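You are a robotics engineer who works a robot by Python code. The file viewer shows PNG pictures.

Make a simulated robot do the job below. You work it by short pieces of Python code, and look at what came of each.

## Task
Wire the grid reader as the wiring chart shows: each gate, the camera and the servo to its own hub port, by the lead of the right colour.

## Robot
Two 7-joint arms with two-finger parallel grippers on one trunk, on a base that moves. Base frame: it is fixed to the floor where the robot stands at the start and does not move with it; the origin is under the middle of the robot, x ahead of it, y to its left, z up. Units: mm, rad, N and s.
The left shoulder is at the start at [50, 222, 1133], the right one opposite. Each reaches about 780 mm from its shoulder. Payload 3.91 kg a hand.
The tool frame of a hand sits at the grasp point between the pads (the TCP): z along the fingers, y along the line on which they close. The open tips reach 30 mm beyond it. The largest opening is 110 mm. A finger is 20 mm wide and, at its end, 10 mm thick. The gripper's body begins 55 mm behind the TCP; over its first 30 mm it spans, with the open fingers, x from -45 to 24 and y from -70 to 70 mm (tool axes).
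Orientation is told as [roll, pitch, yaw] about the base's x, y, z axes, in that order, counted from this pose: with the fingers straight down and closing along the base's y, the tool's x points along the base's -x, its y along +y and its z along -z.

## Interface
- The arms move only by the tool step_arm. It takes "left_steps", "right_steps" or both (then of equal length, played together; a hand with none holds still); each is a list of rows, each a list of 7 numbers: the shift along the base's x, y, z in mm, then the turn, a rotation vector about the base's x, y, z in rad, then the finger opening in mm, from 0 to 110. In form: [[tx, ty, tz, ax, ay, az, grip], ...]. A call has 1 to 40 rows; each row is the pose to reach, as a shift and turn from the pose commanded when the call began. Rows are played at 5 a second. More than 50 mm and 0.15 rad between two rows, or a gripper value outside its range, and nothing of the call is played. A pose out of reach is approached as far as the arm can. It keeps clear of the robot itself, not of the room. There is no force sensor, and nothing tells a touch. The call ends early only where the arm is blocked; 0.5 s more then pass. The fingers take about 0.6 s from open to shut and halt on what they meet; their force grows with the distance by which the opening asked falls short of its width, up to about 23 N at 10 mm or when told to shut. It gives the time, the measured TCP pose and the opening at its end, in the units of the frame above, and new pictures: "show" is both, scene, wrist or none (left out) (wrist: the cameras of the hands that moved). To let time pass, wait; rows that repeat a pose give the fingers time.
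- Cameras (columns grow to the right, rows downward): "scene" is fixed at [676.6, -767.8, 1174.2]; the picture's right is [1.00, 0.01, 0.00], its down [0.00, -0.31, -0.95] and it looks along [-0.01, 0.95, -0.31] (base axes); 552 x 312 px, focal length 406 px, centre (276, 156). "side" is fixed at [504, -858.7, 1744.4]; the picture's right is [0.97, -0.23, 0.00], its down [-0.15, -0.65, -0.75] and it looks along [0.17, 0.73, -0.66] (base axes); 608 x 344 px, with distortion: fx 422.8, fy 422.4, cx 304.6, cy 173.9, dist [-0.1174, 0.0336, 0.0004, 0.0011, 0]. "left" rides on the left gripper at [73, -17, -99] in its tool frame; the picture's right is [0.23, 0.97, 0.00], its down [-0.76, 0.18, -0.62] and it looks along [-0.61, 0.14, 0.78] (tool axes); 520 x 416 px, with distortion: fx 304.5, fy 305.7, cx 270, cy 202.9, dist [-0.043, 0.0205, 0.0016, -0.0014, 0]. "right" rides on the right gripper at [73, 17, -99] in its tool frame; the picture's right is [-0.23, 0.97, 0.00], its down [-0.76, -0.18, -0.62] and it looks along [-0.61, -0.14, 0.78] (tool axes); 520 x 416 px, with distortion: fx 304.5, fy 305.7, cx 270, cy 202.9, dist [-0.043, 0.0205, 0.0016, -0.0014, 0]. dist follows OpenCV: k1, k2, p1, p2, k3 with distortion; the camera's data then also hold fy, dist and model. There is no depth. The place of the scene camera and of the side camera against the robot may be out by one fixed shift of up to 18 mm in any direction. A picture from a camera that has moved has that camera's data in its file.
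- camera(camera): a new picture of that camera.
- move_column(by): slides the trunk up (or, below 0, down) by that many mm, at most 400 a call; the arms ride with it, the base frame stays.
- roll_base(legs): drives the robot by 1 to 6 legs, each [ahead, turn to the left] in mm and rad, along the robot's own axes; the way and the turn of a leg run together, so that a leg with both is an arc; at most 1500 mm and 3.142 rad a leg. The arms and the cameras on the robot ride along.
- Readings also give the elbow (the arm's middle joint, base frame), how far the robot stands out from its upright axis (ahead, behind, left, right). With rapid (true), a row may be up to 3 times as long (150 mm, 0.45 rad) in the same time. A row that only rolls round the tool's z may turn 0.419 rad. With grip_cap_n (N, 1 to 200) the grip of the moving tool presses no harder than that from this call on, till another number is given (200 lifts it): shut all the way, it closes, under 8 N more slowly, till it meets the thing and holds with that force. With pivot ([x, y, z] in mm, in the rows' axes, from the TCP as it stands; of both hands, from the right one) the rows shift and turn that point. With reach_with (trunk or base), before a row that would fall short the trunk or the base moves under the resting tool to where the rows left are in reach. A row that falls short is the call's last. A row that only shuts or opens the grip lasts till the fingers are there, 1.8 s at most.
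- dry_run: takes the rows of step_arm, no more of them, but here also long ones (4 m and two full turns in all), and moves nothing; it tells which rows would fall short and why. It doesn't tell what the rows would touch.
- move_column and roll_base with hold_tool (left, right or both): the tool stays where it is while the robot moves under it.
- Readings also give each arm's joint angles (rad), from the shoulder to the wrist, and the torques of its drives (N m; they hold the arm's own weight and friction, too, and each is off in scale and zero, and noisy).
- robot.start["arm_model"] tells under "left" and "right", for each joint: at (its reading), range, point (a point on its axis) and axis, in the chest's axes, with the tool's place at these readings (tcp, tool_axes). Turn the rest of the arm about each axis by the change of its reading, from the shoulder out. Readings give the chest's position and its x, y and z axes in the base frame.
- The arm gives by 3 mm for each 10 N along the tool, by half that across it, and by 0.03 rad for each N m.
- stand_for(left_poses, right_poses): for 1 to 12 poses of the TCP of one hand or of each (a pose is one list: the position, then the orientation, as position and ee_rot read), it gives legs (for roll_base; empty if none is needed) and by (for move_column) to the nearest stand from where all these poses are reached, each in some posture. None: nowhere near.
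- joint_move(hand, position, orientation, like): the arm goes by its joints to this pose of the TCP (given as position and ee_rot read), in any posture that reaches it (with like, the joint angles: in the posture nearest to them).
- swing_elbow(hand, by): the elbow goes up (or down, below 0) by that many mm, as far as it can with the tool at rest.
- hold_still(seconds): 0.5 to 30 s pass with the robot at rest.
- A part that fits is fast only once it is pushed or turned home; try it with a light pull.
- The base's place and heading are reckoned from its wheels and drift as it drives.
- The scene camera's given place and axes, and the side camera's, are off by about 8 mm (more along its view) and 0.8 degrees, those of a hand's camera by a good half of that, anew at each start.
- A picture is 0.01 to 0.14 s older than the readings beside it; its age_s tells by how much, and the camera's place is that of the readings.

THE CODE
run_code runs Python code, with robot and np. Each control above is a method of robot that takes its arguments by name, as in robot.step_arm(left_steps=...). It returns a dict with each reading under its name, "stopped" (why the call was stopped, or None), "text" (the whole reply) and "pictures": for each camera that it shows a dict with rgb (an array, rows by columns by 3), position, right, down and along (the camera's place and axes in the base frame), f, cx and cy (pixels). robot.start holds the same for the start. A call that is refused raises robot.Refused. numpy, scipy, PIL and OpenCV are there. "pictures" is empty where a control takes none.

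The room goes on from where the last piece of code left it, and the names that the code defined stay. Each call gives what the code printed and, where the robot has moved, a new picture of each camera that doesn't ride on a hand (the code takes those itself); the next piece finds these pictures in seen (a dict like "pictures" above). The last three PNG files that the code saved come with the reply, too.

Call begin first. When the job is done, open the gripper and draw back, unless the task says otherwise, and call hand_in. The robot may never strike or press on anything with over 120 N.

Request:
begin()

```text
The code runs in /workdir/runs/start0.
time: 0.0
left_position: [378.3, 208.8, 1075.1]
left_ee_rot: [0.0, 0.0, 0.002]
left_finger_gap: 109.8
left_joint angles: [1.709, 0.908, -1.274, 1.984, -1.319, 1.902, -2.009]
left_joint torques: [9.39, -1.39, 5.38, -0.95, 0.08, 0.02, -0.04]
left_elbow: [247.7, 445.6, 1167.7]
right_position: [394.2, -84.8, 1121.3]
right_ee_rot: [-0.002, 0.0, -0.002]
right_finger_gap: 110.4
right_joint angles: [2.159, 0.496, -1.707, 1.721, -1.04, 1.644, -1.932]
right_joint torques: [11.54, -0.52, 6.26, -3.4, 0.06, -0.05, -0.17]
right_elbow: [274.9, -345.1, 1282.5]
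trunk travel left (down, up): [-375.0, 107.0]
robot x, y, heading: [-0.2, -0.0, 0.004]
stands out: [440.0, 293.0, 512.0, 408.0]
chest position: [0.3, 0.5, 1133.1]
chest axes: [[1.0, 0.0, 0.0], [0.0, 1.0, 0.0], [0.0, 0.0, 1.0]]
at 0 s; pictures: scene, side
```

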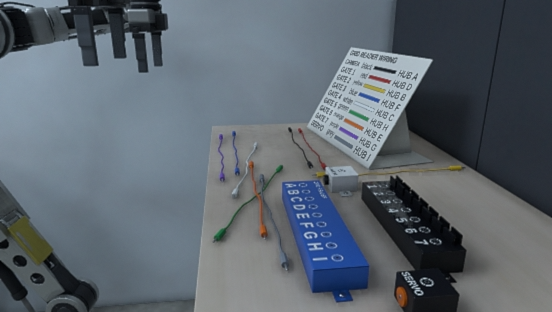

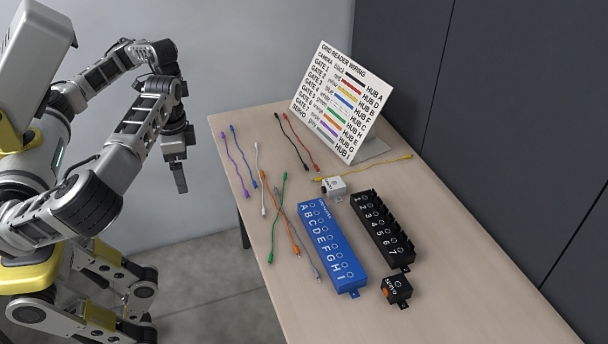

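```python
import cv2, json, os
from PIL import Image
print(robot.start.keys())
for k,v in robot.start.items():
    if k not in('pictures','text'): print(k, v)
for k,p in robot.start['pictures'].items():
    print(k,{a:b for a,b in p.items() if a!='rgb'})
    Image.fromarray(p['rgb']).resize((p['rgb'].shape[1]*3,p['rgb'].shape[0]*3),Image.LANCZOS).save(k+'.png')
print([m for m in dir(robot) if not m.startswith('_')])
```

```text
dict_keys(['stopped', 'text', 'time', 'left_position', 'left_ee_rot', 'left_finger_gap', 'left_joint angles', 'left_joint torques', 'left_elbow', 'right_position', 'right_ee_rot', 'right_finger_gap', 'right_joint angles', 'right_joint torques', 'right_elbow', 'trunk travel left (down, up)', 'robot x, y, heading', 'stands out', 'chest position', 'chest axes', 'pictures', 'arm_model'])
stopped None
time 0.0
left_position [378.3, 208.8, 1075.1]
left_ee_rot [0.0, 0.0, 0.002]
left_finger_gap 109.8
left_joint angles [1.709, 0.908, -1.274, 1.984, -1.319, 1.902, -2.009]
left_joint torques [9.39, -1.39, 5.38, -0.95, 0.08, 0.02, -0.04]
left_elbow [247.7, 445.6, 1167.7]
right_position [394.2, -84.8, 1121.3]
right_ee_rot [-0.002, 0.0, -0.002]
right_finger_gap 110.4
right_joint angles [2.159, 0.496, -1.707, 1.721, -1.04, 1.644, -1.932]
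right_joint torques [11.54, -0.52, 6.26, -3.4, 0.06, -0.05, -0.17]
right_elbow [274.9, -345.1, 1282.5]
trunk travel left (down, up) [-375.0, 107.0]
robot x, y, heading [-0.2, -0.0, 0.004]
stands out [440.0, 293.0, 512.0, 408.0]
chest position [0.3, 0.5, 1133.1]
chest axes [[1.0, 0.0, 0.0], [0.0, 1.0, 0.0], [0.0, 0.0, 1.0]]
arm_model {'left': {'at': [1.70885, 0.90757, -1.27426, 1.98444, -1.31877, 1.90241, -2.00835], 'range': [[-1.15192, 2.96706], [-0.40143, 2.56563], [-2.56563, 2.56563], [0.03491, 2.51327], [-2.86234, 2.86234], [-2.00713, 2.00713], [-3.00197, 3.00197]], 'point': [[50.0, 157.8, 0.0], [50.0, 222.2, 0.0], [104.4, 292.6, 7.6], [245.6, 445.0, 33.1], [299.5, 375.8, 67.8], [378.1, 208.2, 131.6], [378.1, 208.1, 76.6]], 'axis': [[0.0, -1.0, 0.0], [-0.1376, 0.0, 0.9905], [-0.6098, -0.788, -0.0847], [0.3597, -0.1799, -0.9156], [-0.4015, 0.8559, -0.3259], [0.9053, 0.4247, -0.0001], [-0.0001, 0.0004, 1.0]], 'slides': [False, False, False, False, False, False, False], 'tcp': [378.1, 208.1, -58.4], 'tool_axes': [[-1.0, -0.001, -0.0001], [-0.001, 1.0, -0.0004], [0.0001, -0.0004, -1.0]]}, 'right': {'at': [2.15845, 0.49602, -1.70746, 1.72089, -1.04109, 1.6441, -1.93138], 'range': [[-1.15192, 2.96706], [-0.40143, 2.56563], [-2.56563, 2.56563], [0.03491, 2.51327], [-2.86234, 2.86234], [-2.00713, 2.00713], [-3.00197, 3.00197]], 'point': [[50.0, -157.8, 0.0], [50.0, -222.2, 0.0], [115.3, -264.7, 43.5], [277.2, -346.4, 148.1], [325.6, -267.3, 164.9], [394.8, -84.6, 179.3], [394.8, -84.6, 124.3]], 'axis': [[0.0, -1.0, 0.0], [0.5544, 0.0, -0.8322], [0.732, -0.4759, 0.4876], [-0.4953, 0.1198, 0.8604], [0.3531, 0.9327, 0.0735], [-0.9352, 0.3541, -0.0004], [0.0004, 0.0001, -1.0]], 'slides': [False, False, False, False, False, False, False], 'tcp': [394.8, -84.6, -10.7], 'tool_axes':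 [[-1.0, 0.0014, -0.0004], [0.0014, 1.0, 0.0001], [0.0004, 0.0001, -1.0]]}}
scene {'position': array([ 676.6, -767.8, 1174.2]), 'right': array([1.    , 0.0061, 0.    ]), 'down': array([ 0.0019, -0.3126, -0.9499]), 'along': array([-0.0058,  0.9499, -0.3126]), 'f': 405.7, 'cx': 276.0, 'cy': 156.0, 'age_s': 0.02}
right {'position': array([ 321.1,  -67.7, 1221.1]), 'right': array([2.301e-01, 9.731e-01, 7.000e-04]), 'down': array([ 0.7609, -0.1804,  0.6233]), 'along': array([ 0.6066, -0.1428, -0.782 ]), 'f': 304.5, 'cx': 270.0, 'cy': 202.9, 'fy': 305.7, 'dist': array([-0.043 ,  0.0205,  0.0016, -0.0014,  0.    ]), 'model': 'radial', 'age_s': 0.036}
left {'position': array([ 305.4,  190.5, 1172.3]), 'right': array([-0.2298,  0.9732, -0.0018]), 'down': array([0.7617, 0.181 , 0.6222]), 'along': array([ 0.6059,  0.1415, -0.7829]), 'f': 304.5, 'cx': 270.0, 'cy': 202.9, 'fy': 305.7, 'dist': array([-0.043 ,  0.0205,  0.0016, -0.0014,  0.    ]), 'model': 'radial', 'age_s': 0.019}
side {'position': array([ 504. , -858.7, 1744.4]), 'right': array([ 0.9732, -0.2302,  0.    ]), 'down': array([-0.1529, -0.6464, -0.7476]), 'along': array([ 0.1721,  0.7275, -0.6642]), 'f': 422.8, 'cx': 304.6, 'cy': 173.9, 'fy': 422.4, 'dist': array([-0.1174,  0.0336,  0.0004,  0.0011,  0.    ]), 'model': 'radial', 'age_s': 0.046}
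['Refused', 'start']
at 0 s; pictures: right.png, left.png, side.png
```

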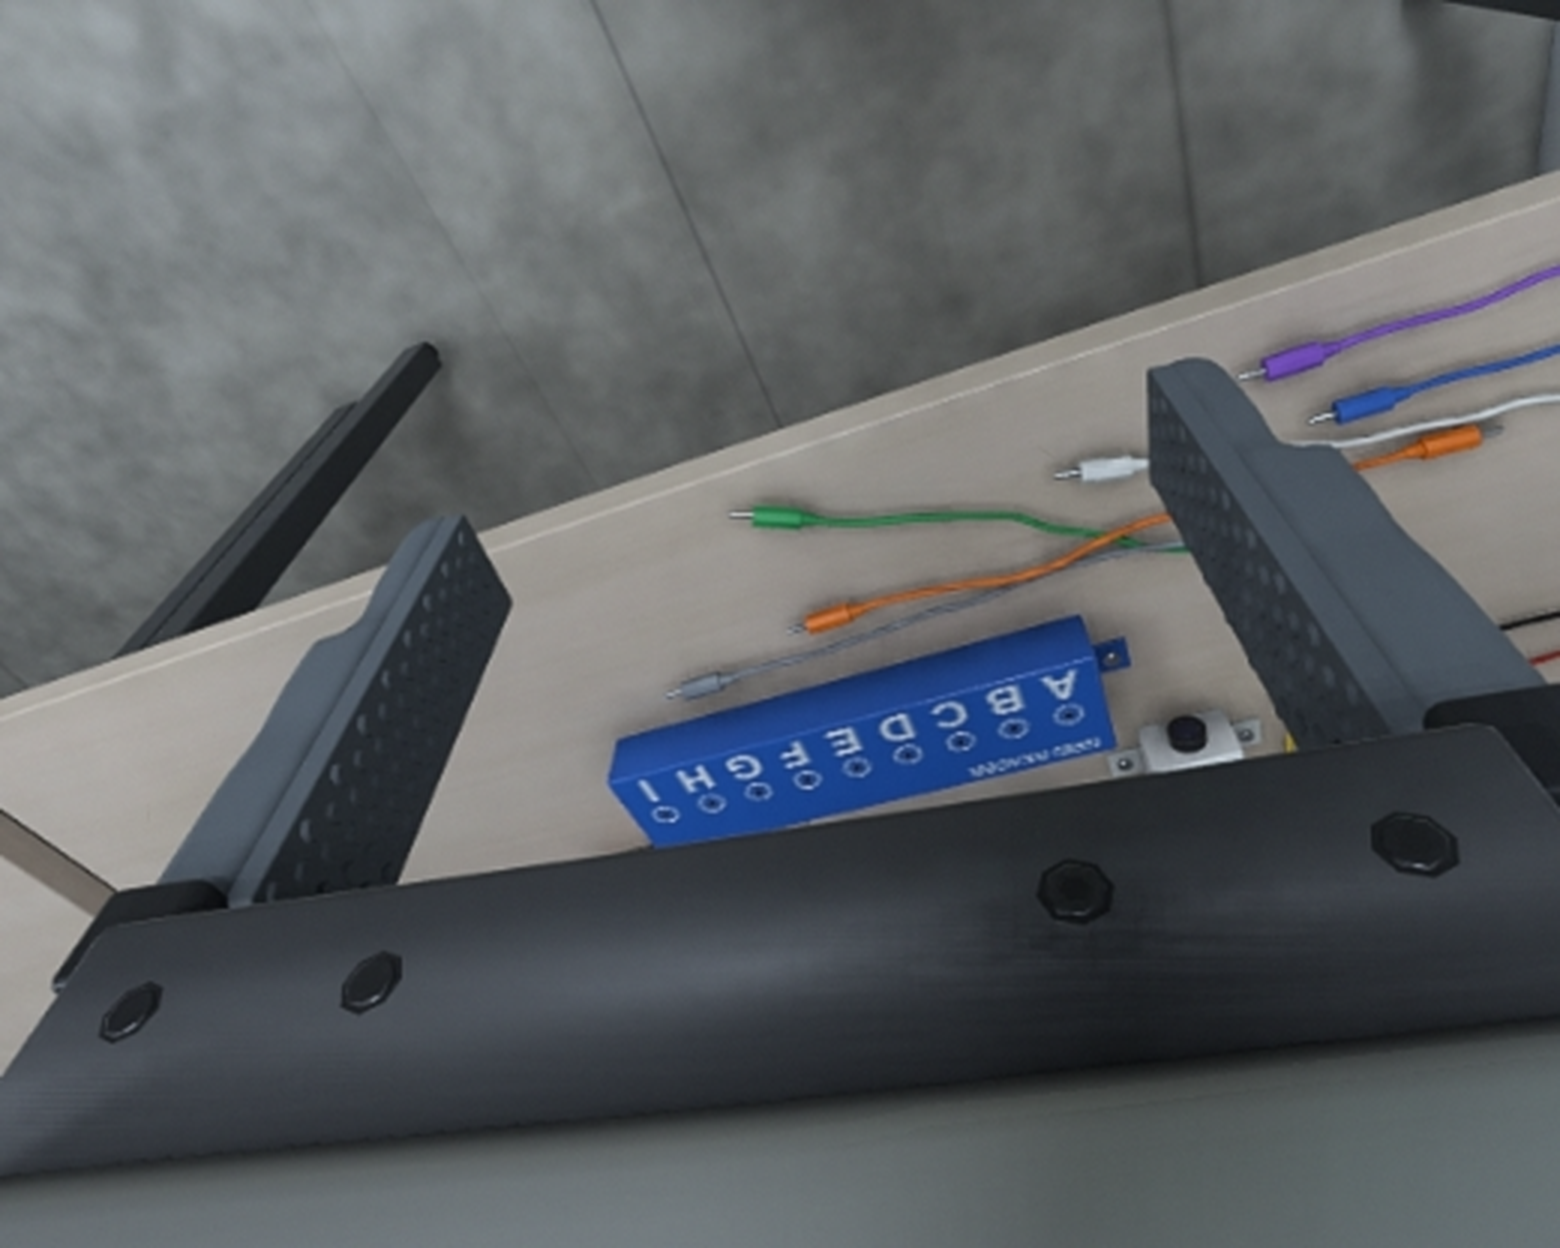

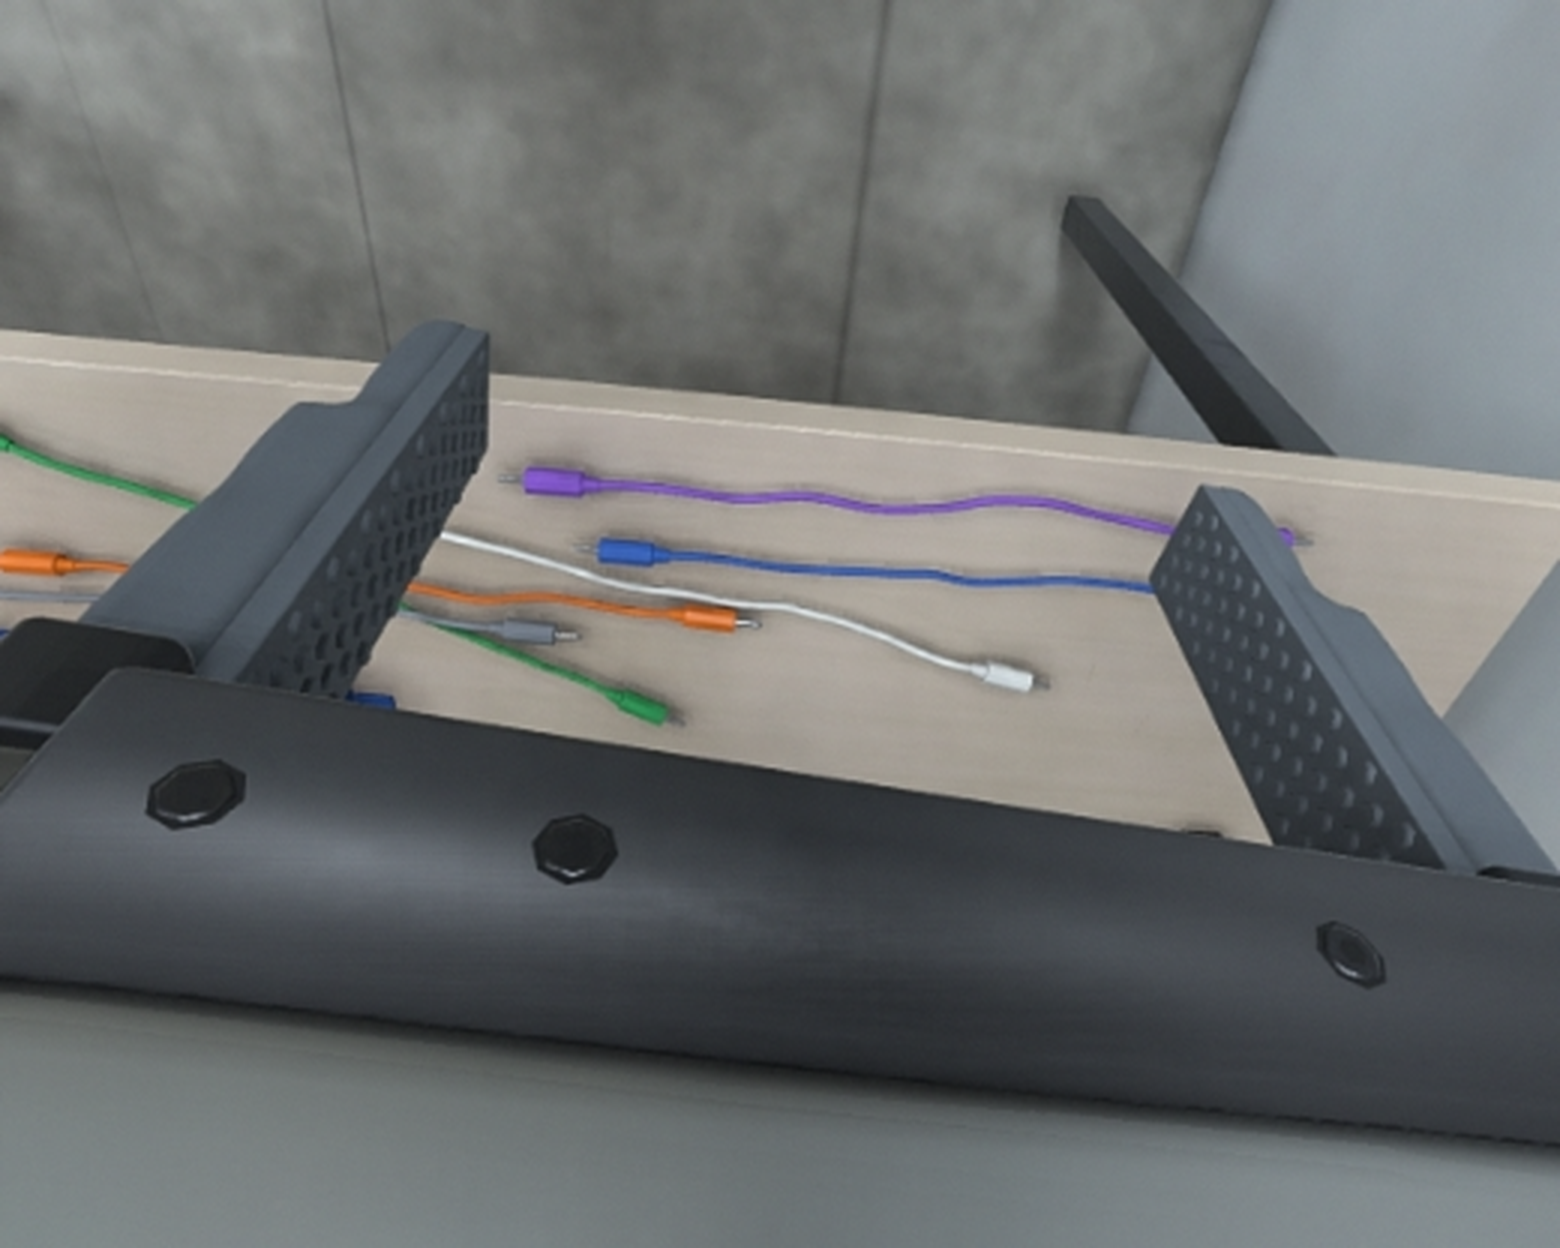

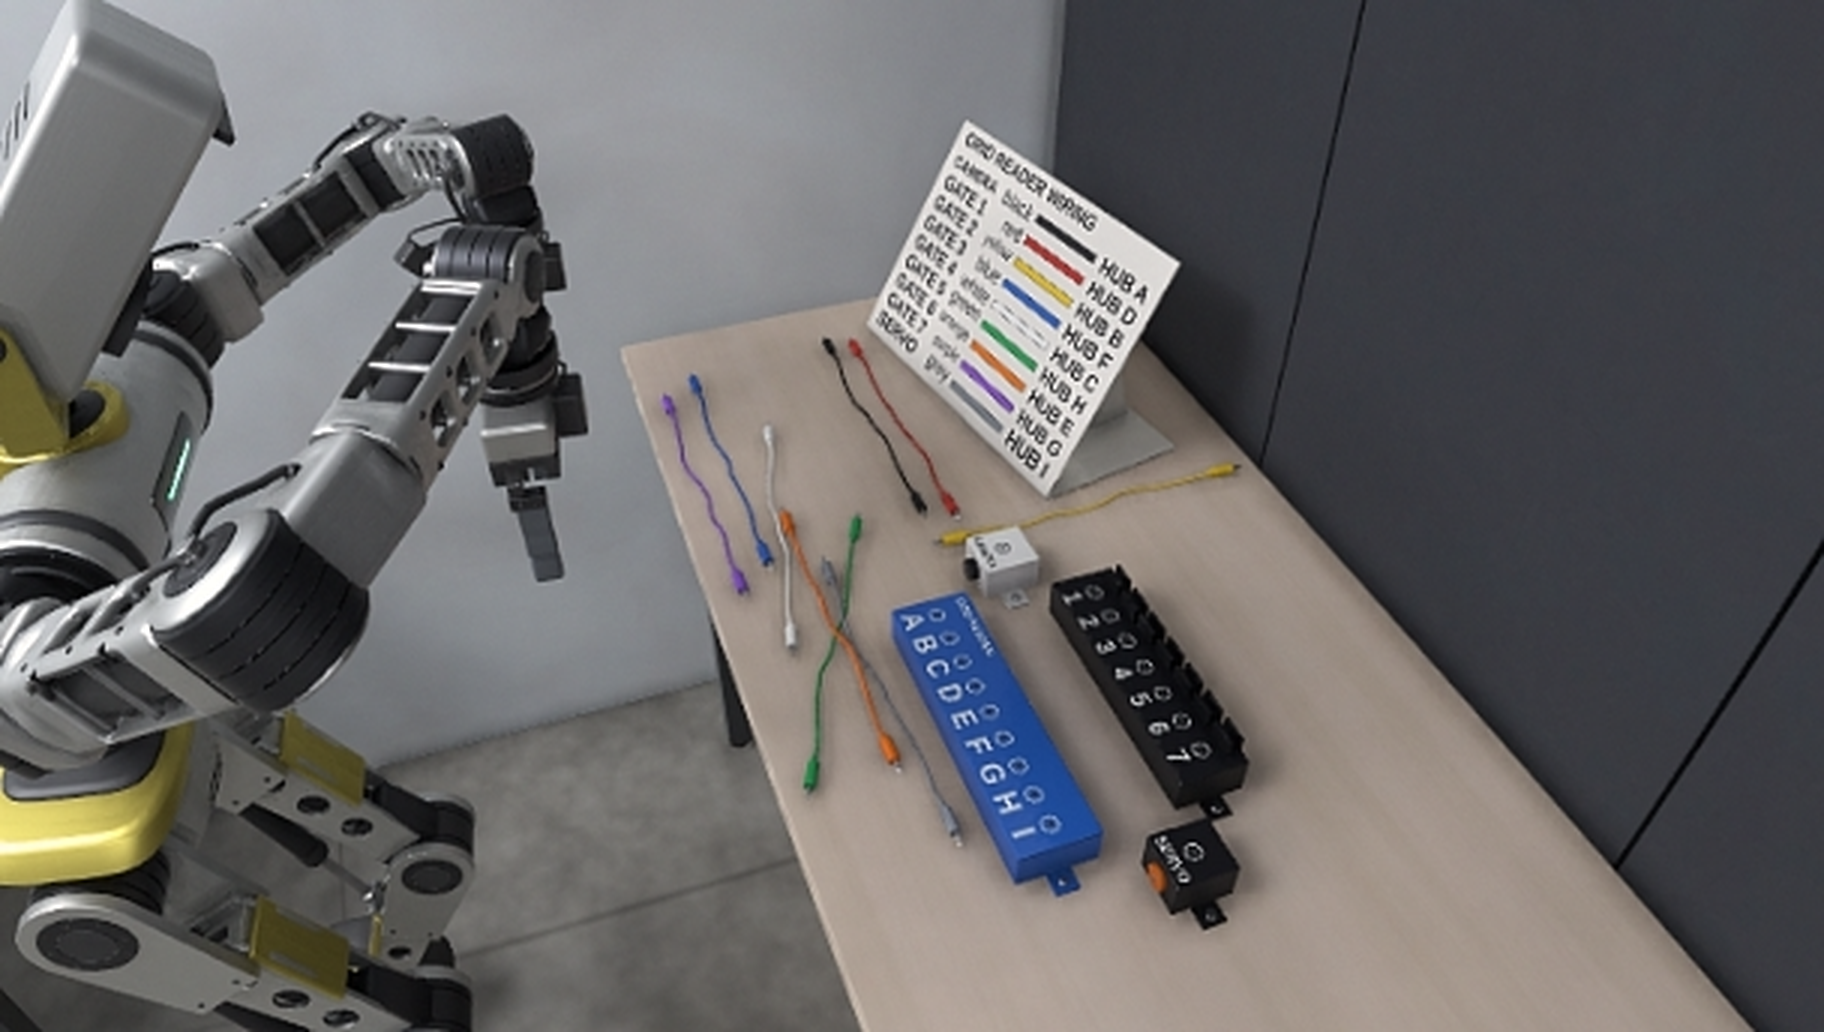

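```python
import time
from scipy.spatial.transform import Rotation as Rot
from scipy.optimize import least_squares
np.set_printoptions(precision=2,suppress=True,linewidth=150)
def Kd(p):
    K=np.array([[p['f'],0,p['cx']],[0,p.get('fy',p['f']),p['cy']],[0,0,1.]])
    return K,np.array(p.get('dist',np.zeros(5)),float)
def Rc(p):
    M=np.array([p['right'],p['down'],p['along']],float).T
    U,S,Vt=np.linalg.svd(M); return U@Vt
def ray(p,uv):
    K,d=Kd(p); n=cv2.undistortPoints(np.array(uv,float).reshape(1,1,2),K,d).ravel()
    v=Rc(p)@np.array([n[0],n[1],1.]); return np.array(p['position'],float),v/np.linalg.norm(v)
def proj(p,X):
    K,d=Kd(p); X=np.atleast_2d(np.array(X,float)); Xc=(X-p['position'])@Rc(p)
    return cv2.projectPoints(Xc,np.zeros(3),np.zeros(3),K,d)[0].reshape(-1,2)
def onz(p,uv,z):
    o,v=ray(p,uv); return o+v*(z-o[2])/v[2]
def tri(obs):
    A=np.zeros((3,3));b=np.zeros(3)
    for p,uv in obs:
        o,v=ray(p,uv);M=np.eye(3)-np.outer(v,v);A+=M;b+=M@o
    X=np.linalg.solve(A,b); return X,[float(np.round(np.linalg.norm(proj(p,X)[0]-uv),1)) for p,uv in obs]
P0=robot.start['pictures']
def d3(u,v): return np.array([(u+.5)/3-.5,(v+.5)/3-.5])
print('A',tri([(P0['side'],d3(937,615)),(P0['right'],d3(1069,714)),(P0['scene'],(302.5,185))]))
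print('I',tri([(P0['side'],d3(1050,824)),(P0['right'],d3(665,815)),(P0['scene'],(337,258))]))
print('purple',tri([(P0['side'],d3(740,582)),(P0['right'],d3(1293,361)),(P0['left'],d3(553,482))]))
print('green',tri([(P0['side'],d3(812,773)),(P0['right'],d3(777,517)),(P0['scene'],(219,235))]))
print('g1',tri([(P0['side'],d3(1094,593)),(P0['scene'],(383,183))]))
print('g7',tri([(P0['side'],d3(1201,750)),(P0['scene'],(435,242))]))
print('servo',tri([(P0['side'],d3(1194,852)),(P0['scene'],(427,282))]))
print('cam',tri([(P0['side'],d3(1003,548)),(P0['scene'],(342,170))]))
p=P0['scene'];Image.fromarray(p['rgb'][30:312,190:480]).resize((1160,1128),Image.LANCZOS).save('a.png')
```

```text
A (array([723.39, -10.4 , 853.14]), [2.5, 3.9, 4.9])
I (array([ 758.76, -268.13,  847.97]), [2.8, 2.8, 6.4])
purple (array([546.25, 121.44, 803.56]), [0.4, 2.1, 1.3])
green (array([ 573.32, -146.55,  818.46]), [2.5, 2.5, 4.0])
g1 (array([871.67, -58.44, 887.44]), [0.6, 0.9])
g7 (array([ 901.9 , -251.6 ,  874.77]), [0.0, 0.1])
servo (array([ 856.17, -348.31,  876.07]), [0.2, 0.4])
cam (array([807.66,  30.68, 880.26]), [0.8, 1.1])
at 0 s; pictures: a.png
```

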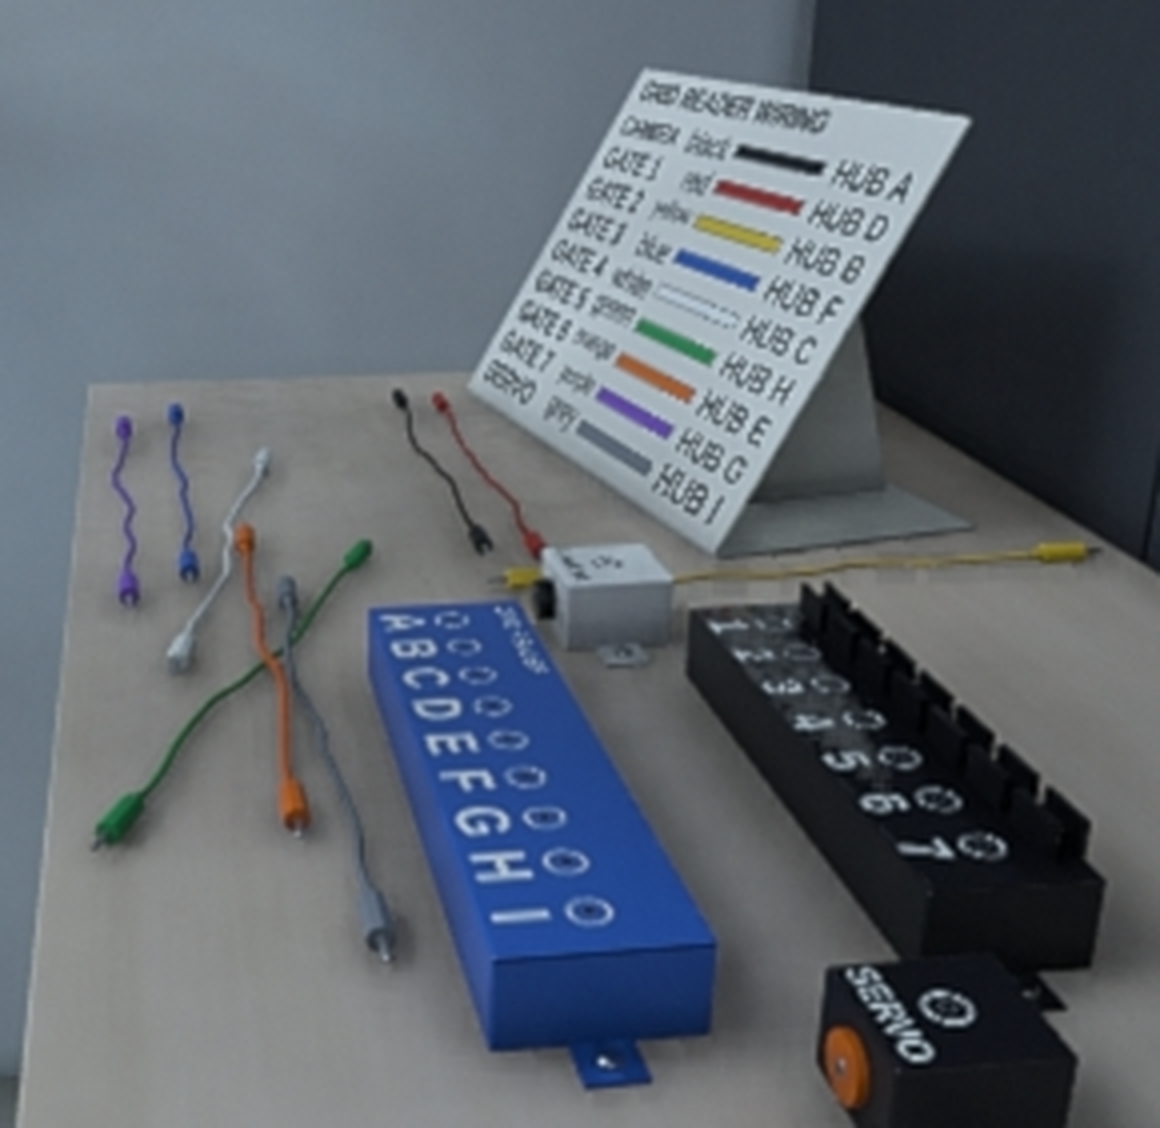

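```python
S=P0['side'];C=P0['scene']
def a4(u,v): return np.array([(u+.5)/4-.5+190,(v+.5)/4-.5+30])
print('table corner',tri([(S,d3(622,347)),(C,a4(89,385))]))
for n,s,c in [('chart TL',(966,121),(645,68)),('TR',(1181,263),(971,120)),('BL',(868,325),(468,388)),('BR',(1047,495),(716,552))]:
    print(n,tri([(S,d3(*s)),(C,a4(*c))]))
for uv in [(0,357),(780,403),(1500,500)]: print('edge L',onz(P0['left'],d3(*uv),800))
for uv in [(0,718),(780,440),(1550,192)]: print('edge R',onz(P0['right'],d3(*uv),800))
print('leg R',onz(P0['right'],d3(430,350),0),'leg L',onz(P0['left'],d3(1085,200),0))
print('knee',tri([(S,d3(432,876)),(C,(67,305))]))
for y in(-150,0,150):
    o,v=ray(C,(98,295));print('knee front',o+v*(y-o[1])/v[1])
    o,v=ray(S,d3(193,760));print('waist front',o+v*(y-o[1])/v[1])
    o,v=ray(S,d3(212,400));print('chest front',o+v*(y-o[1])/v[1])
Image.fromarray(C['rgb']).resize((1104,624),Image.LANCZOS).save('a.png')
```

```text
table corner (array([453.17, 540.49, 847.4 ]), [0.7, 0.9])
chart TL (array([ 900.6 ,  542.8 , 1102.24]), [0.5, 0.6])
TR (array([1026.62,  178.33, 1094.16]), [0.2, 0.2])
BL (array([765.7 , 502.14, 855.46]), [0.5, 0.5])
BR (array([888.21, 133.46, 848.91]), [0.4, 0.6])
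edge L [ 538.18 -116.97  800.  ]
edge L [483.37 217.74 800.  ]
edge L [450.17 566.73 800.  ]
edge R [ 611.91 -687.92  800.  ]
edge R [ 535.83 -134.52  800.  ]
edge R [494.09 226.94 800.  ]
leg R [ 692.22 -703.98    0.  ] leg L [515.23 581.97   0.  ]
knee (array([164.16,  26.78, 531.42]), [4.3, 7.0])
knee front [ 350.17 -150.    704.99]
waist front [  85.12 -150.    966.46]
chest front [ 218.18 -150.   1293.33]
knee front [270.91   0.   591.06]
waist front [ -3.54   0.   801.8 ]
chest front [ 157.68    0.   1197.86]
knee front [191.66 150.   477.14]
waist front [-92.19 150.   637.15]
chest front [  97.19  150.   1102.39]
at 0 s; pictures: a.png
```

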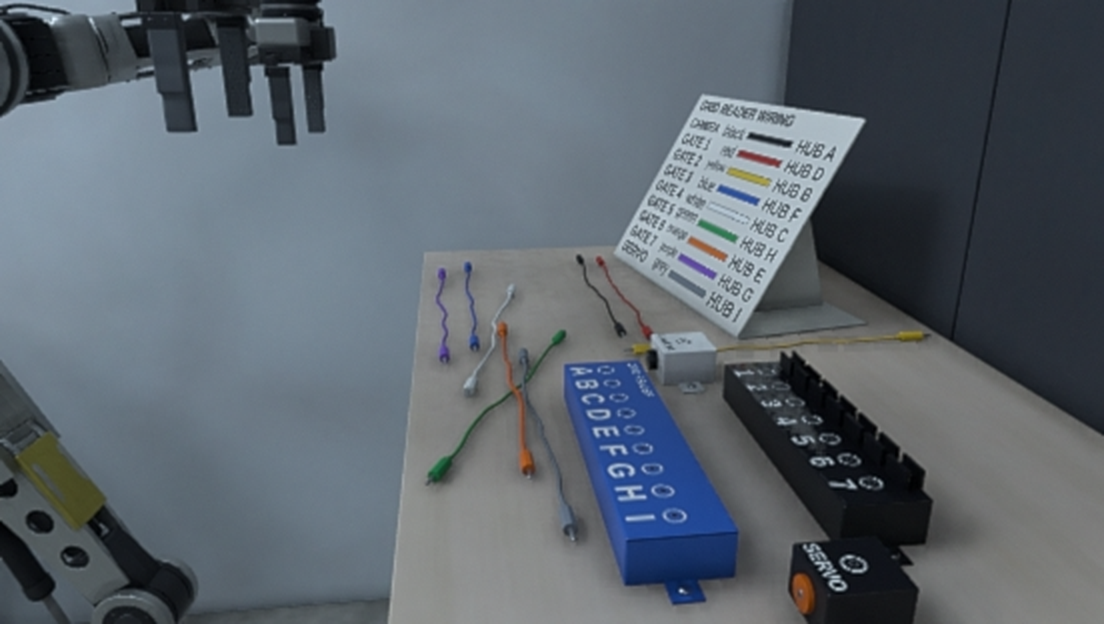

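```python
R0=np.diag([-1.,1,-1])
ST={}
def upd(r):
    for k,v in r.items():
        if k not in('pictures','text'): ST[k]=v
    return r
upd(robot.start)
def rpy2R(e): return Rot.from_euler('xyz',e).as_matrix()@R0
def R2rpy(R): return Rot.from_matrix(R@R0.T).as_euler('xyz')
def pose(h): return np.array(ST[h+'_position'],float),rpy2R(ST[h+'_ee_rot'])
GR={'left':110.,'right':110.}
def mkrows(h,wps,v=40,w=0.12,n=None):
    # wps: list of (pos,R,grip)
    p0,Ra=pose(h);rows=[];pp,Rp=p0,Ra;g=GR[h]
    for (p,R,gg) in wps:
        p=pp if p is None else np.array(p,float);R=Rp if R is None else R
        if gg is not None:g=gg
        rv=Rot.from_matrix(R@Rp.T).as_rotvec()
        m=n or int(max(1,np.ceil(np.linalg.norm(p-pp)/v),np.ceil(np.linalg.norm(rv)/w)))
        for i in range(1,m+1):
            rows.append((pp+(p-pp)*i/m,Rot.from_rotvec(rv*i/m).as_matrix()@Rp,g))
        pp,Rp=p,R
    return rows
def rel(rows,p0,Ra): return [[*map(float,p-p0),*map(float,Rot.from_matrix(R@Ra.T).as_rotvec()),float(g)] for p,R,g in rows]
def play(rowsd,**kw):
    N=max(len(r) for r in rowsd.values())
    for h in rowsd: rowsd[h]=rowsd[h]+[rowsd[h][-1]]*(N-len(rowsd[h]))
    base={h:pose(h) for h in rowsd}
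    for i in range(0,N,40):
        a={h+'_steps':rel(rowsd[h][i:i+40],*base[h]) for h in rowsd}
        r=upd(robot.step_arm(**a,**kw))
        for h in rowsd:
            l=rowsd[h][i:i+40][-1];base[h]=l[:2];GR[h]=l[2]
        if r['stopped']:
            print('STOPPED',r['stopped']);raise RuntimeError(r['text'])
    for h in rowsd:
        p,R=pose(h);e=np.linalg.norm(p-rowsd[h][-1][0]);er=Rot.from_matrix(R@rowsd[h][-1][1].T).magnitude()
        if e>3 or er>0.03: print('off',h,p-rowsd[h][-1][0],round(er,3))
    return r
def go(h,p=None,R=None,g=None,v=40,w=0.12,**kw): return play({h:mkrows(h,[(p,R,g)],v,w)},**kw)
def path(h,wps,v=40,w=0.12,**kw): return play({h:mkrows(h,wps,v,w)},**kw)
PICS=[]
def cam(c):
    r=upd(robot.camera(camera=c));p=dict(r['pictures'][c]);p['name']=c
    if c in('left','right'): p['tp'],p['tR']=pose(c);p['gap']=ST[c+'_finger_gap']
    p['id']=len(PICS);PICS.append(p);return p
def up(img,s): return cv2.resize(img,None,fx=s,fy=s,interpolation=cv2.INTER_CUBIC)
def save(img,n='a.png'): Image.fromarray(img).save(n)
def mosaic(ims,cols=2):
    H=max(i.shape[0] for i in ims);W=max(i.shape[1] for i in ims);rows=(len(ims)+cols-1)//cols
    M=np.zeros((H*rows,W*cols,3),np.uint8)
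    for k,i in enumerate(ims):M[k//cols*H:k//cols*H+i.shape[0],k%cols*W:k%cols*W+i.shape[1]]=i
    return M
r=robot.camera(camera='right');print(r.keys());print(r['text'])
r=go('right',[520,-150,1060],rpy2R([0,-0.25,0]));print(r['text'])
a=cam('right')
r=go('right',[600,-30,1060],rpy2R([0,-0.35,0]))
b=cam('right')
save(mosaic([up(a['rgb'][:330],2),up(b['rgb'][:330],2)],1))
```

```text
dict_keys(['stopped', 'text', 'taken', 'pictures'])
taken
time: 1.3
left_position: [378.2, 208.9, 1075.3]
left_ee_rot: [0.0, 0.0, 0.002]
left_finger_gap: 109.8
left_joint angles: [1.709, 0.908, -1.274, 1.984, -1.318, 1.902, -2.009]
left_joint torques: [9.71, -1.9, 4.92, -1.31, 0.08, 0.03, -0.09]
left_elbow: [247.7, 445.6, 1167.7]
right_position: [520.1, -150.1, 1059.8]
right_ee_rot: [0.001, -0.248, 0.0]
right_finger_gap: 110.4
right_joint angles: [2.007, 0.583, -1.826, 1.562, -1.408, 1.422, -2.196]
right_joint torques: [13.47, -1.69, 7.03, -2.85, -0.21, -0.24, -0.22]
right_elbow: [289.3, -371.6, 1236.7]
right joints allow a turn about the tool's z of: [5.411, -0.698]
trunk travel left (down, up): [-375.0, 107.0]
robot x, y, heading: [-0.2, -0.0, 0.004]
stands out: [549.0, 293.0, 512.0, 439.0]
chest position: [0.1, 0.6, 1132.9]
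chest axes: [[1.0, 0.0, 0.0002], [0.0, 1.0, -0.0001], [-0.0002, 0.0001, 1.0]]
at 3 s; pictures: scene, side, a.png
```

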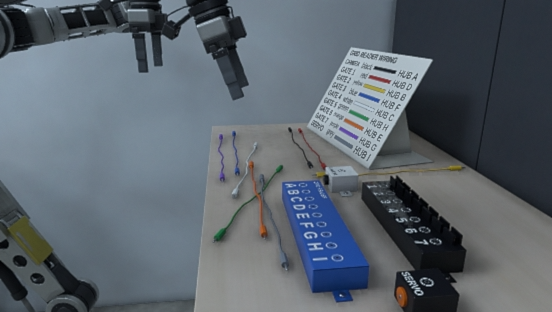

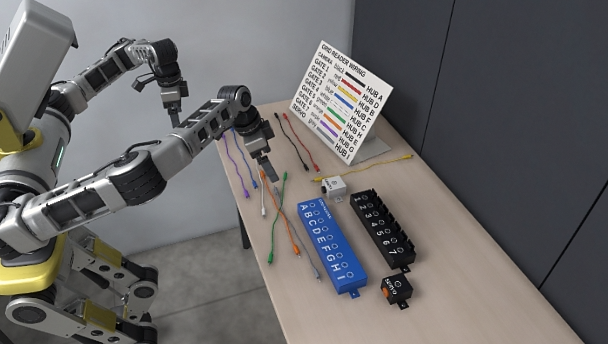

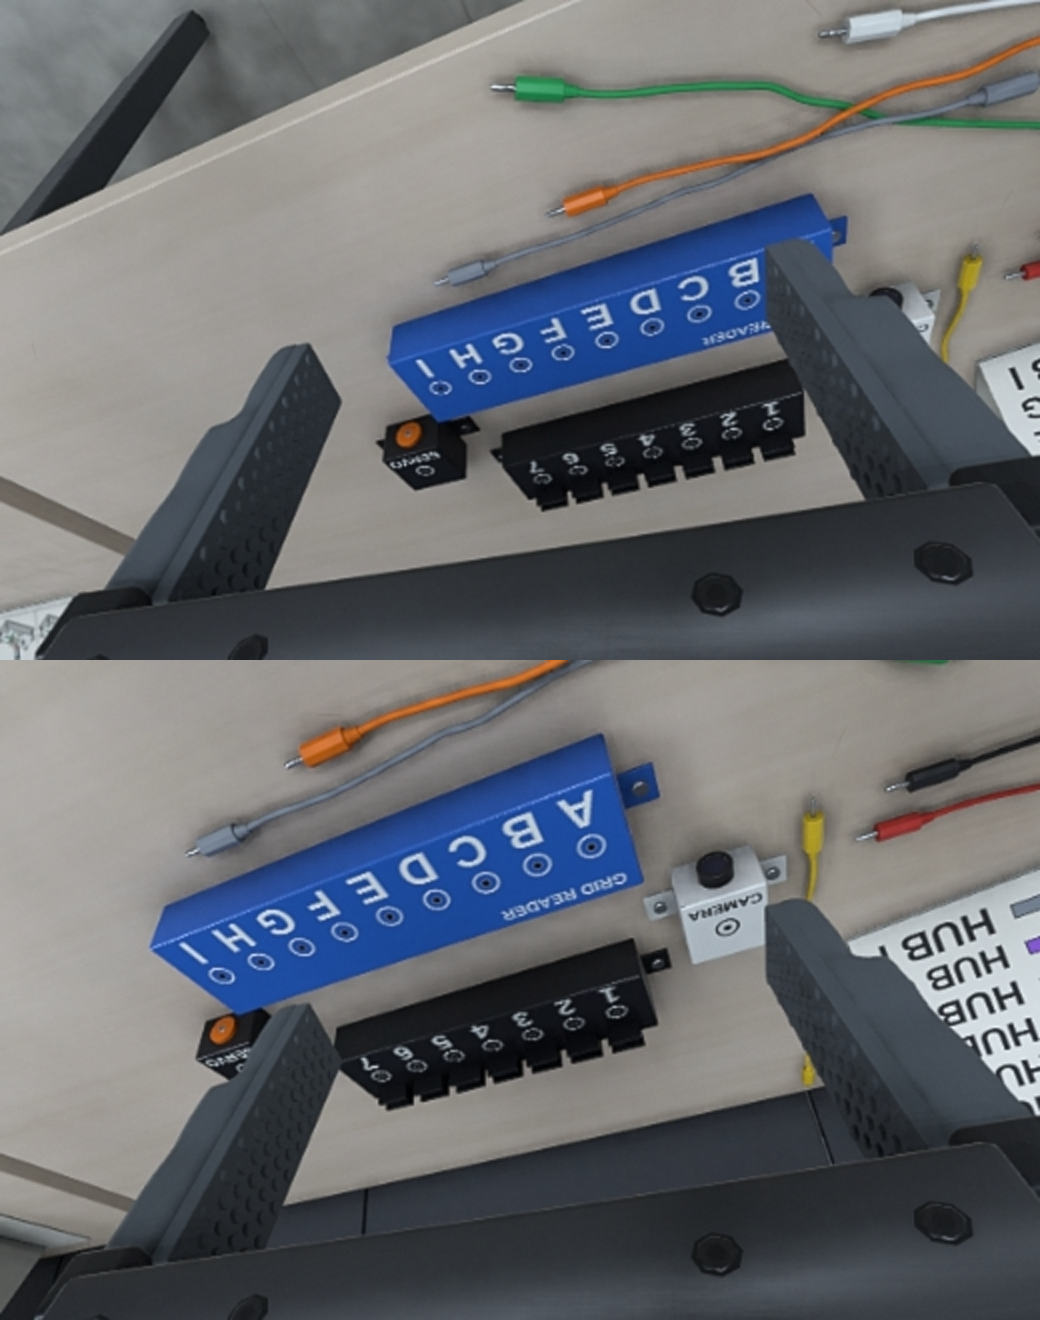

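```python
def d2(u,v): return np.array([(u+.5)/2-.5,((v%660)+.5)/2-.5])
for n,x,y in [('B',(747,300),(538,865)),('I',(440,388),(222,976)),('1',(772,425),(617,1011)),('7',(541,479),(381,1076)),('orange tip',(548,214),(286,766)),('grey tip',(436,282),(186,855)),('yellow',(970,270),(813,833)),('hubcorner',(388,356),(151,946))]:
    print(n,tri([(a,d2(*x)),(b,d2(*y))]))
print({k:v for k,v in a.items() if k!='rgb'})
print(a['tR'].T@(a['position']-a['tp']), a['tR'].T@Rc(a))
print(b['tR'].T@(b['position']-b['tp']), b['tR'].T@Rc(b))
for z in (800,820):
  print([onz(a,d2(*uv),z) for uv in [(0,255),(300,125),(590,2)]])
```

```text
B (array([734.16, -40.75, 839.54]), [0.1, 0.2])
I (array([ 765.06, -270.94,  838.24]), [0.1, 0.2])
1 (array([891.87, -11.85, 839.77]), [0.6, 0.6])
7 (array([ 922.2 , -226.29,  837.36]), [0.2, 0.2])
orange tip (array([ 656.26, -160.69,  807.7 ]), [0.3, 0.4])
grey tip (array([ 689.83, -248.02,  808.74]), [0.5, 0.6])
yellow (array([782.46, 134.19, 807.37]), [0.7, 0.8])
hubcorner (array([ 729.03, -298.51,  832.22]), [1.2, 1.3])
{'position': array([ 425.2, -133.5, 1138.8]), 'right': array([0.22, 0.97, 0.06]), 'down': array([ 0.59, -0.18,  0.79]), 'along': array([ 0.78, -0.14, -0.61]), 'f': 304.5, 'cx': 270.0, 'cy': 202.9, 'fy': 305.7, 'dist': array([-0.04,  0.02,  0.  , -0.  ,  0.  ]), 'model': 'radial', 'age_s': 0.038, 'name': 'right', 'tp': array([ 520.1, -150.1, 1059.8]), 'tR': array([[-0.97, -0.  ,  0.25],
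       [ 0.  ,  1.  ,  0.  ],
       [-0.25,  0.  , -0.97]]), 'gap': 110.4, 'id': 0}
[ 72.6   16.7  -99.86] [[-0.23 -0.76 -0.61]
 [ 0.97 -0.18 -0.14]
 [-0.   -0.62  0.78]]
[ 74.39  17.29 -98.23] [[-0.23 -0.76 -0.61]
 [ 0.97 -0.18 -0.14]
 [-0.   -0.62  0.78]]
[array([ 596.07, -516.47,  800.  ]), array([ 567.28, -284.04,  800.  ]), array([ 545.58, -114.88,  800.  ])]
[array([ 585.99, -493.87,  820.  ]), array([ 558.89, -275.15,  820.  ]), array([ 538.47, -115.98,  820.  ])]
at 3 s; pictures: none, as the robot has not moved
```

```python
print('wall',[onz(P0['left'],d3(*uv),0) for uv in [(1275,0),(1128,425)]])
r=go('right',[380,-200,1090],rpy2R([0,0,0]))
r=upd(robot.roll_base(legs=[[0,-0.6],[230,0],[0,0.725]]));print(r['text'])
```

```text
wall [array([272.58, 700.42,   0.  ]), array([782.77, 764.37,   0.  ])]
off right [ 1.  -2.9  1.8] 0.012
time: 10.2
left_position: [537.0, 125.6, 1074.9]
left_ee_rot: [0.0, 0.001, 0.134]
left_finger_gap: 109.8
left_joint angles: [1.707, 0.908, -1.274, 1.984, -1.321, 1.902, -2.009]
left_joint torques: [9.5, -1.71, 4.89, -0.86, 0.03, 0.04, -0.07]
left_elbow: [374.3, 342.5, 1165.0]
right_position: [592.7, -282.5, 1091.6]
right_ee_rot: [-0.001, -0.011, 0.143]
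right_finger_gap: 110.4
right_joint angles: [2.154, 0.892, -1.766, 1.955, -1.148, 1.677, -2.101]
right_joint torques: [9.58, -2.27, 6.34, -3.22, 0.03, -0.03, -0.21]
right_elbow: [466.7, -539.0, 1240.7]
trunk travel left (down, up): [-375.0, 107.0]
robot x, y, heading: [185.9, -129.6, 0.139]
stands out: [426.0, 293.0, 512.0, 506.0]
chest position: [188.7, -131.2, 1133.7]
chest axes: [[0.991, 0.1337, 0.0], [-0.1337, 0.991, 0.0], [0.0, 0.0, 1.0]]
at 10 s; pictures: scene, side
```

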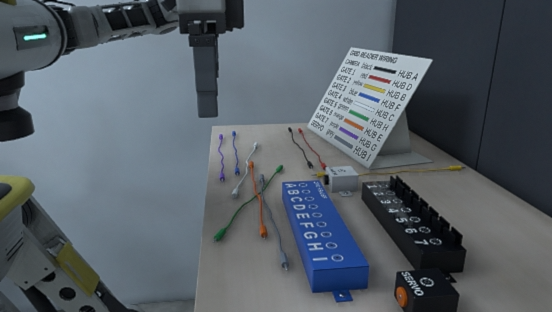

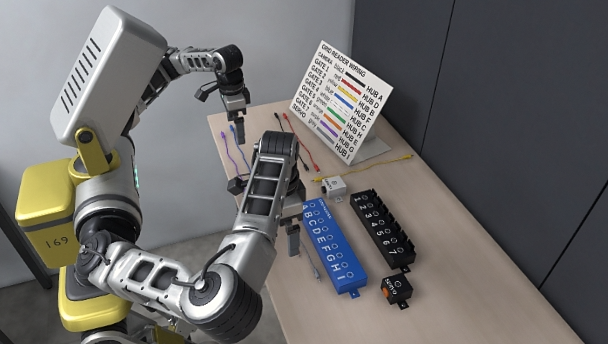

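```python
r=upd(robot.roll_base(legs=[[150,0]]));print(r['text'])
r=upd(robot.hold_still(seconds=1));print(r['left_position'],r['right_position'],r['right_ee_rot'])
r=upd(robot.hold_still(seconds=1));print(r['left_position'],r['right_position'],r['right_ee_rot'])
a=cam('right');b=cam('left')
for p in (a,b):print(p['tR'].T@(p['position']-p['tp']), (p['tR'].T@Rc(p)).round(4).tolist())
save(mosaic([a['rgb'],b['rgb']]))
```

```text
time: 11.8
left_position: [683.8, 144.7, 1074.8]
left_ee_rot: [0.0, 0.001, 0.134]
left_finger_gap: 109.8
left_joint angles: [1.707, 0.908, -1.274, 1.984, -1.321, 1.902, -2.009]
left_joint torques: [9.42, -1.24, 4.9, -0.82, 0.07, 0.04, -0.07]
left_elbow: [520.4, 360.1, 1165.9]
right_position: [742.3, -262.1, 1091.9]
right_ee_rot: [-0.001, -0.011, 0.143]
right_finger_gap: 110.4
right_joint angles: [2.152, 0.892, -1.766, 1.955, -1.148, 1.677, -2.101]
right_joint torques: [10.2, -2.27, 6.43, -2.86, 0.04, -0.07, -0.21]
right_elbow: [617.9, -519.1, 1241.4]
trunk travel left (down, up): [-375.0, 107.0]
robot x, y, heading: [339.4, -111.3, 0.135]
stands out: [426.0, 293.0, 512.0, 506.0]
chest position: [337.0, -111.1, 1133.4]
chest axes: [[0.9912, 0.1327, -0.0005], [-0.1327, 0.9912, 0.0], [0.0005, 0.0001, 1.0]]
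[684.1, 144.8, 1075.0] [742.6, -262.1, 1092.1] [-0.001, -0.011, 0.143]
[684.1, 144.8, 1075.0] [742.6, -262.1, 1092.1] [-0.001, -0.011, 0.143]
[ 74.29  16.01 -98.54] [[-0.2289, -0.7619, -0.606], [0.9735, -0.178, -0.1439], [0.0018, -0.6228, 0.7824]]
[ 72.98 -16.71 -98.33] [[0.2284, -0.7601, -0.6083], [0.9736, 0.1782, 0.1429], [-0.0003, -0.6249, 0.7807]]
at 14 s; pictures: scene, side, a.png
```

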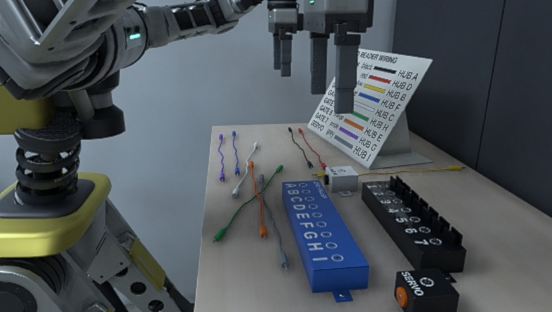

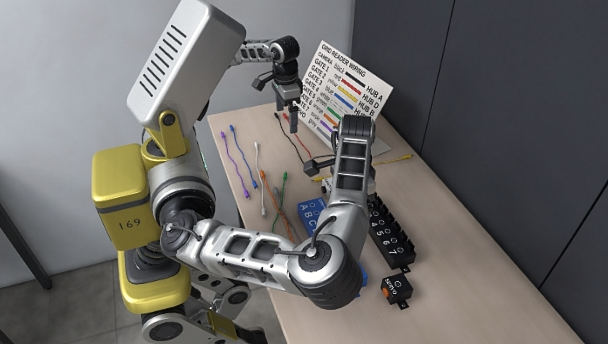

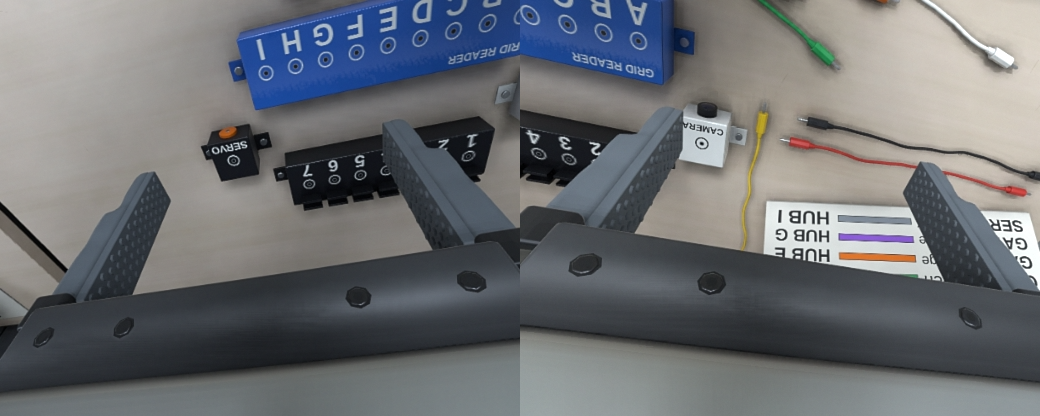

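```python
HD=0.135;UP=np.array([0,0,1.]);U=np.array([np.cos(HD),np.sin(HD),0]);W=np.array([-np.sin(HD),np.cos(HD),0])
def hv(az): # az in degrees, table frame: 180 toward robot, 270 right, 90 left
    a=np.radians(az)+HD;return np.array([np.cos(a),np.sin(a),0])
def ori(az,th,low=True):
    h=hv(az);t=np.radians(th);z=-(np.sin(t)*h+np.cos(t)*UP);x=np.cos(t)*h-np.sin(t)*UP
    if not low:x=-x
    return np.array([x,np.cross(z,x),z]).T
HE={}
for h,s in(('right',1),('left',-1)):
    Rs=[p['tR'].T@Rc(p) for p in PICS if p['name']==h]
    HE[h]=(np.array([73.,17*s,-99]),Rot.from_matrix(Rs).mean().as_matrix())
HE0=dict(HE)
def setcam(p):
    t,R=HE[p['name']];p['position']=p['tp']+p['tR']@t;M=p['tR']@R;p['right'],p['down'],p['along']=M.T;return p
def shot(c,wait=True):
    if wait: upd(robot.hold_still(seconds=0.5))
    p=cam(c)
    if c in HE: p['given']=(p['position'].copy(),Rc(p));setcam(p)
    return p
def lookpose(h,X,R,dist,uv=(270,130)):
    t,Rr=HE[h];d=np.array([(uv[0]-270)/304.5,(uv[1]-202.9)/305.7,1]);d/=np.linalg.norm(d)
    return np.array(X)-R@(Rr@d*dist+t)
def dry(h,wps):
    p0,Ra=pose(h);rows=rel([(np.array(p,float),R,GR[h]) for p,R in wps],p0,Ra)
    return robot.dry_run(**{h+'_steps':rows})['text']
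go('left',[580,230,1075],ori(180,0))
CAL={'right':[],'left':[]}
plan=[([790,-130,839],180,0,300),([750,-150,839],180,10,220),([800,-170,839],215,10,270),([830,-150,839],215,35,300),([800,-200,839],180,35,300)]
for X,az,th,d in plan:
    R=ori(az,th);p=lookpose('right',X,R,d);print(p,dry('right',[(p,R)]))
```

```text
[ 737.72 -125.12 1011.57] every row is in reach
[ 714.6 -150.6  934.5] every row is in reach
[ 747.34 -206.42  975.48] every row is in reach
[ 718.46 -236.89  951.03] every row is in reach
[ 658.8  -207.2   951.03] right hand would fall short: row 1 (row 1: joint 4 at its end (1 is at the shoulder); short by 60.0 mm and 0.209 rad; the last pose is in reach with the trunk moved by -200.0 mm; with reach_with the robot looks for a place from which the rows are in reach)
at 15 s; pictures: scene, side
```

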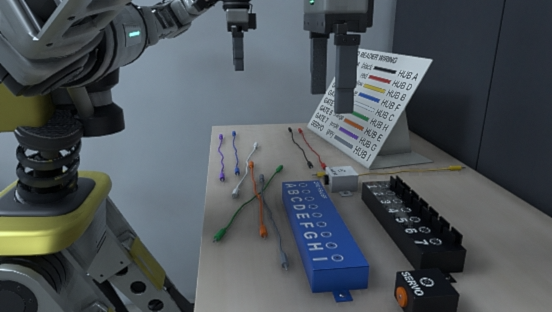

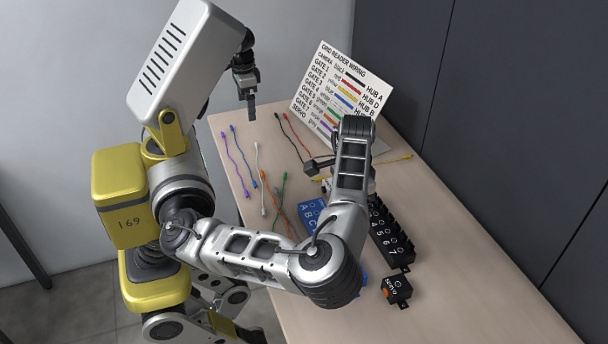

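```python
AM={h:{k:np.array(v) for k,v in robot.start['arm_model'][h].items()} for h in('left','right')}
def rodr(a,t):
    K=np.array([[0,-a[2],a[1]],[a[2],0,-a[0]],[-a[1],a[0],0]]);return np.eye(3)+np.sin(t)*K+(1-np.cos(t))*K@K
def fk(h,q,dz=0,full=False):
    m=AM[h];R=np.array(ST['chest axes']).T.copy();t=np.array(ST['chest position'])+[0,0,dz];pts=[];ax=[]
    for i in range(7):
        a=m['axis'][i]/np.linalg.norm(m['axis'][i]);pt=m['point'][i];pts.append(R@pt+t);ax.append(R@a)
        Ri=rodr(a,q[i]-m['at'][i]);t=t+R@(pt-Ri@pt);R=R@Ri
    p=R@m['tcp']+t;Rt=R@m['tool_axes'].T
    return (p,Rt,np.array(pts),np.array(ax)) if full else (p,Rt)
def ik(h,p,R,q0=None,dz=0,it=80):
    m=AM[h];q=np.array(ST[h+'_joint angles'] if q0 is None else q0,float);lo,hi=m['range'].T;mid=(lo+hi)/2;half=(hi-lo)/2
    for k in range(it):
        pp,Rt,pts,ax=fk(h,q,dz,True)
        e=np.r_[(p-pp)/300,Rot.from_matrix(R@Rt.T).as_rotvec()]
        J=np.vstack([np.cross(ax,pp-pts).T/300,ax.T]);Ji=J.T@np.linalg.inv(J@J.T+1e-3*np.eye(6))
        g=-((q-mid)/half)**9*0.5*(k<it-12)
        dq=Ji@e+(np.eye(7)-np.linalg.pinv(J)@J)@g;dq*=min(1,0.25/max(1e-9,abs(dq).max()));q=np.clip(q+dq,lo+.01,hi-.01)
    pp,Rt,pts,ax=fk(h,q,dz,True)
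    return q,np.linalg.norm(p-pp)+100*Rot.from_matrix(R@Rt.T).magnitude(),np.min(np.r_[q-lo,hi-q]),pts[3]
print(fk('right',ST['right_joint angles'])[0],ST['right_position'],fk('left',ST['left_joint angles'])[0],ST['left_position'])
for X,az,th,d in plan[:4]:
    R=ori(az,th);p=lookpose('right',X,R,d);go('right',p,R);CAL['right'].append(shot('right'))
save(mosaic([p['rgb'][:320] for p in CAL['right']]))
save(up(CAL['right'][1]['rgb'][30:210,140:400],4),'b.png')
```

```text
[ 741.6  -262.55 1091.86] [742.7, -262.3, 1092.0] [ 580.61  229.75 1075.34] [580.6, 229.0, 1074.3]
at 22 s; pictures: scene, side, a.png, b.png
```

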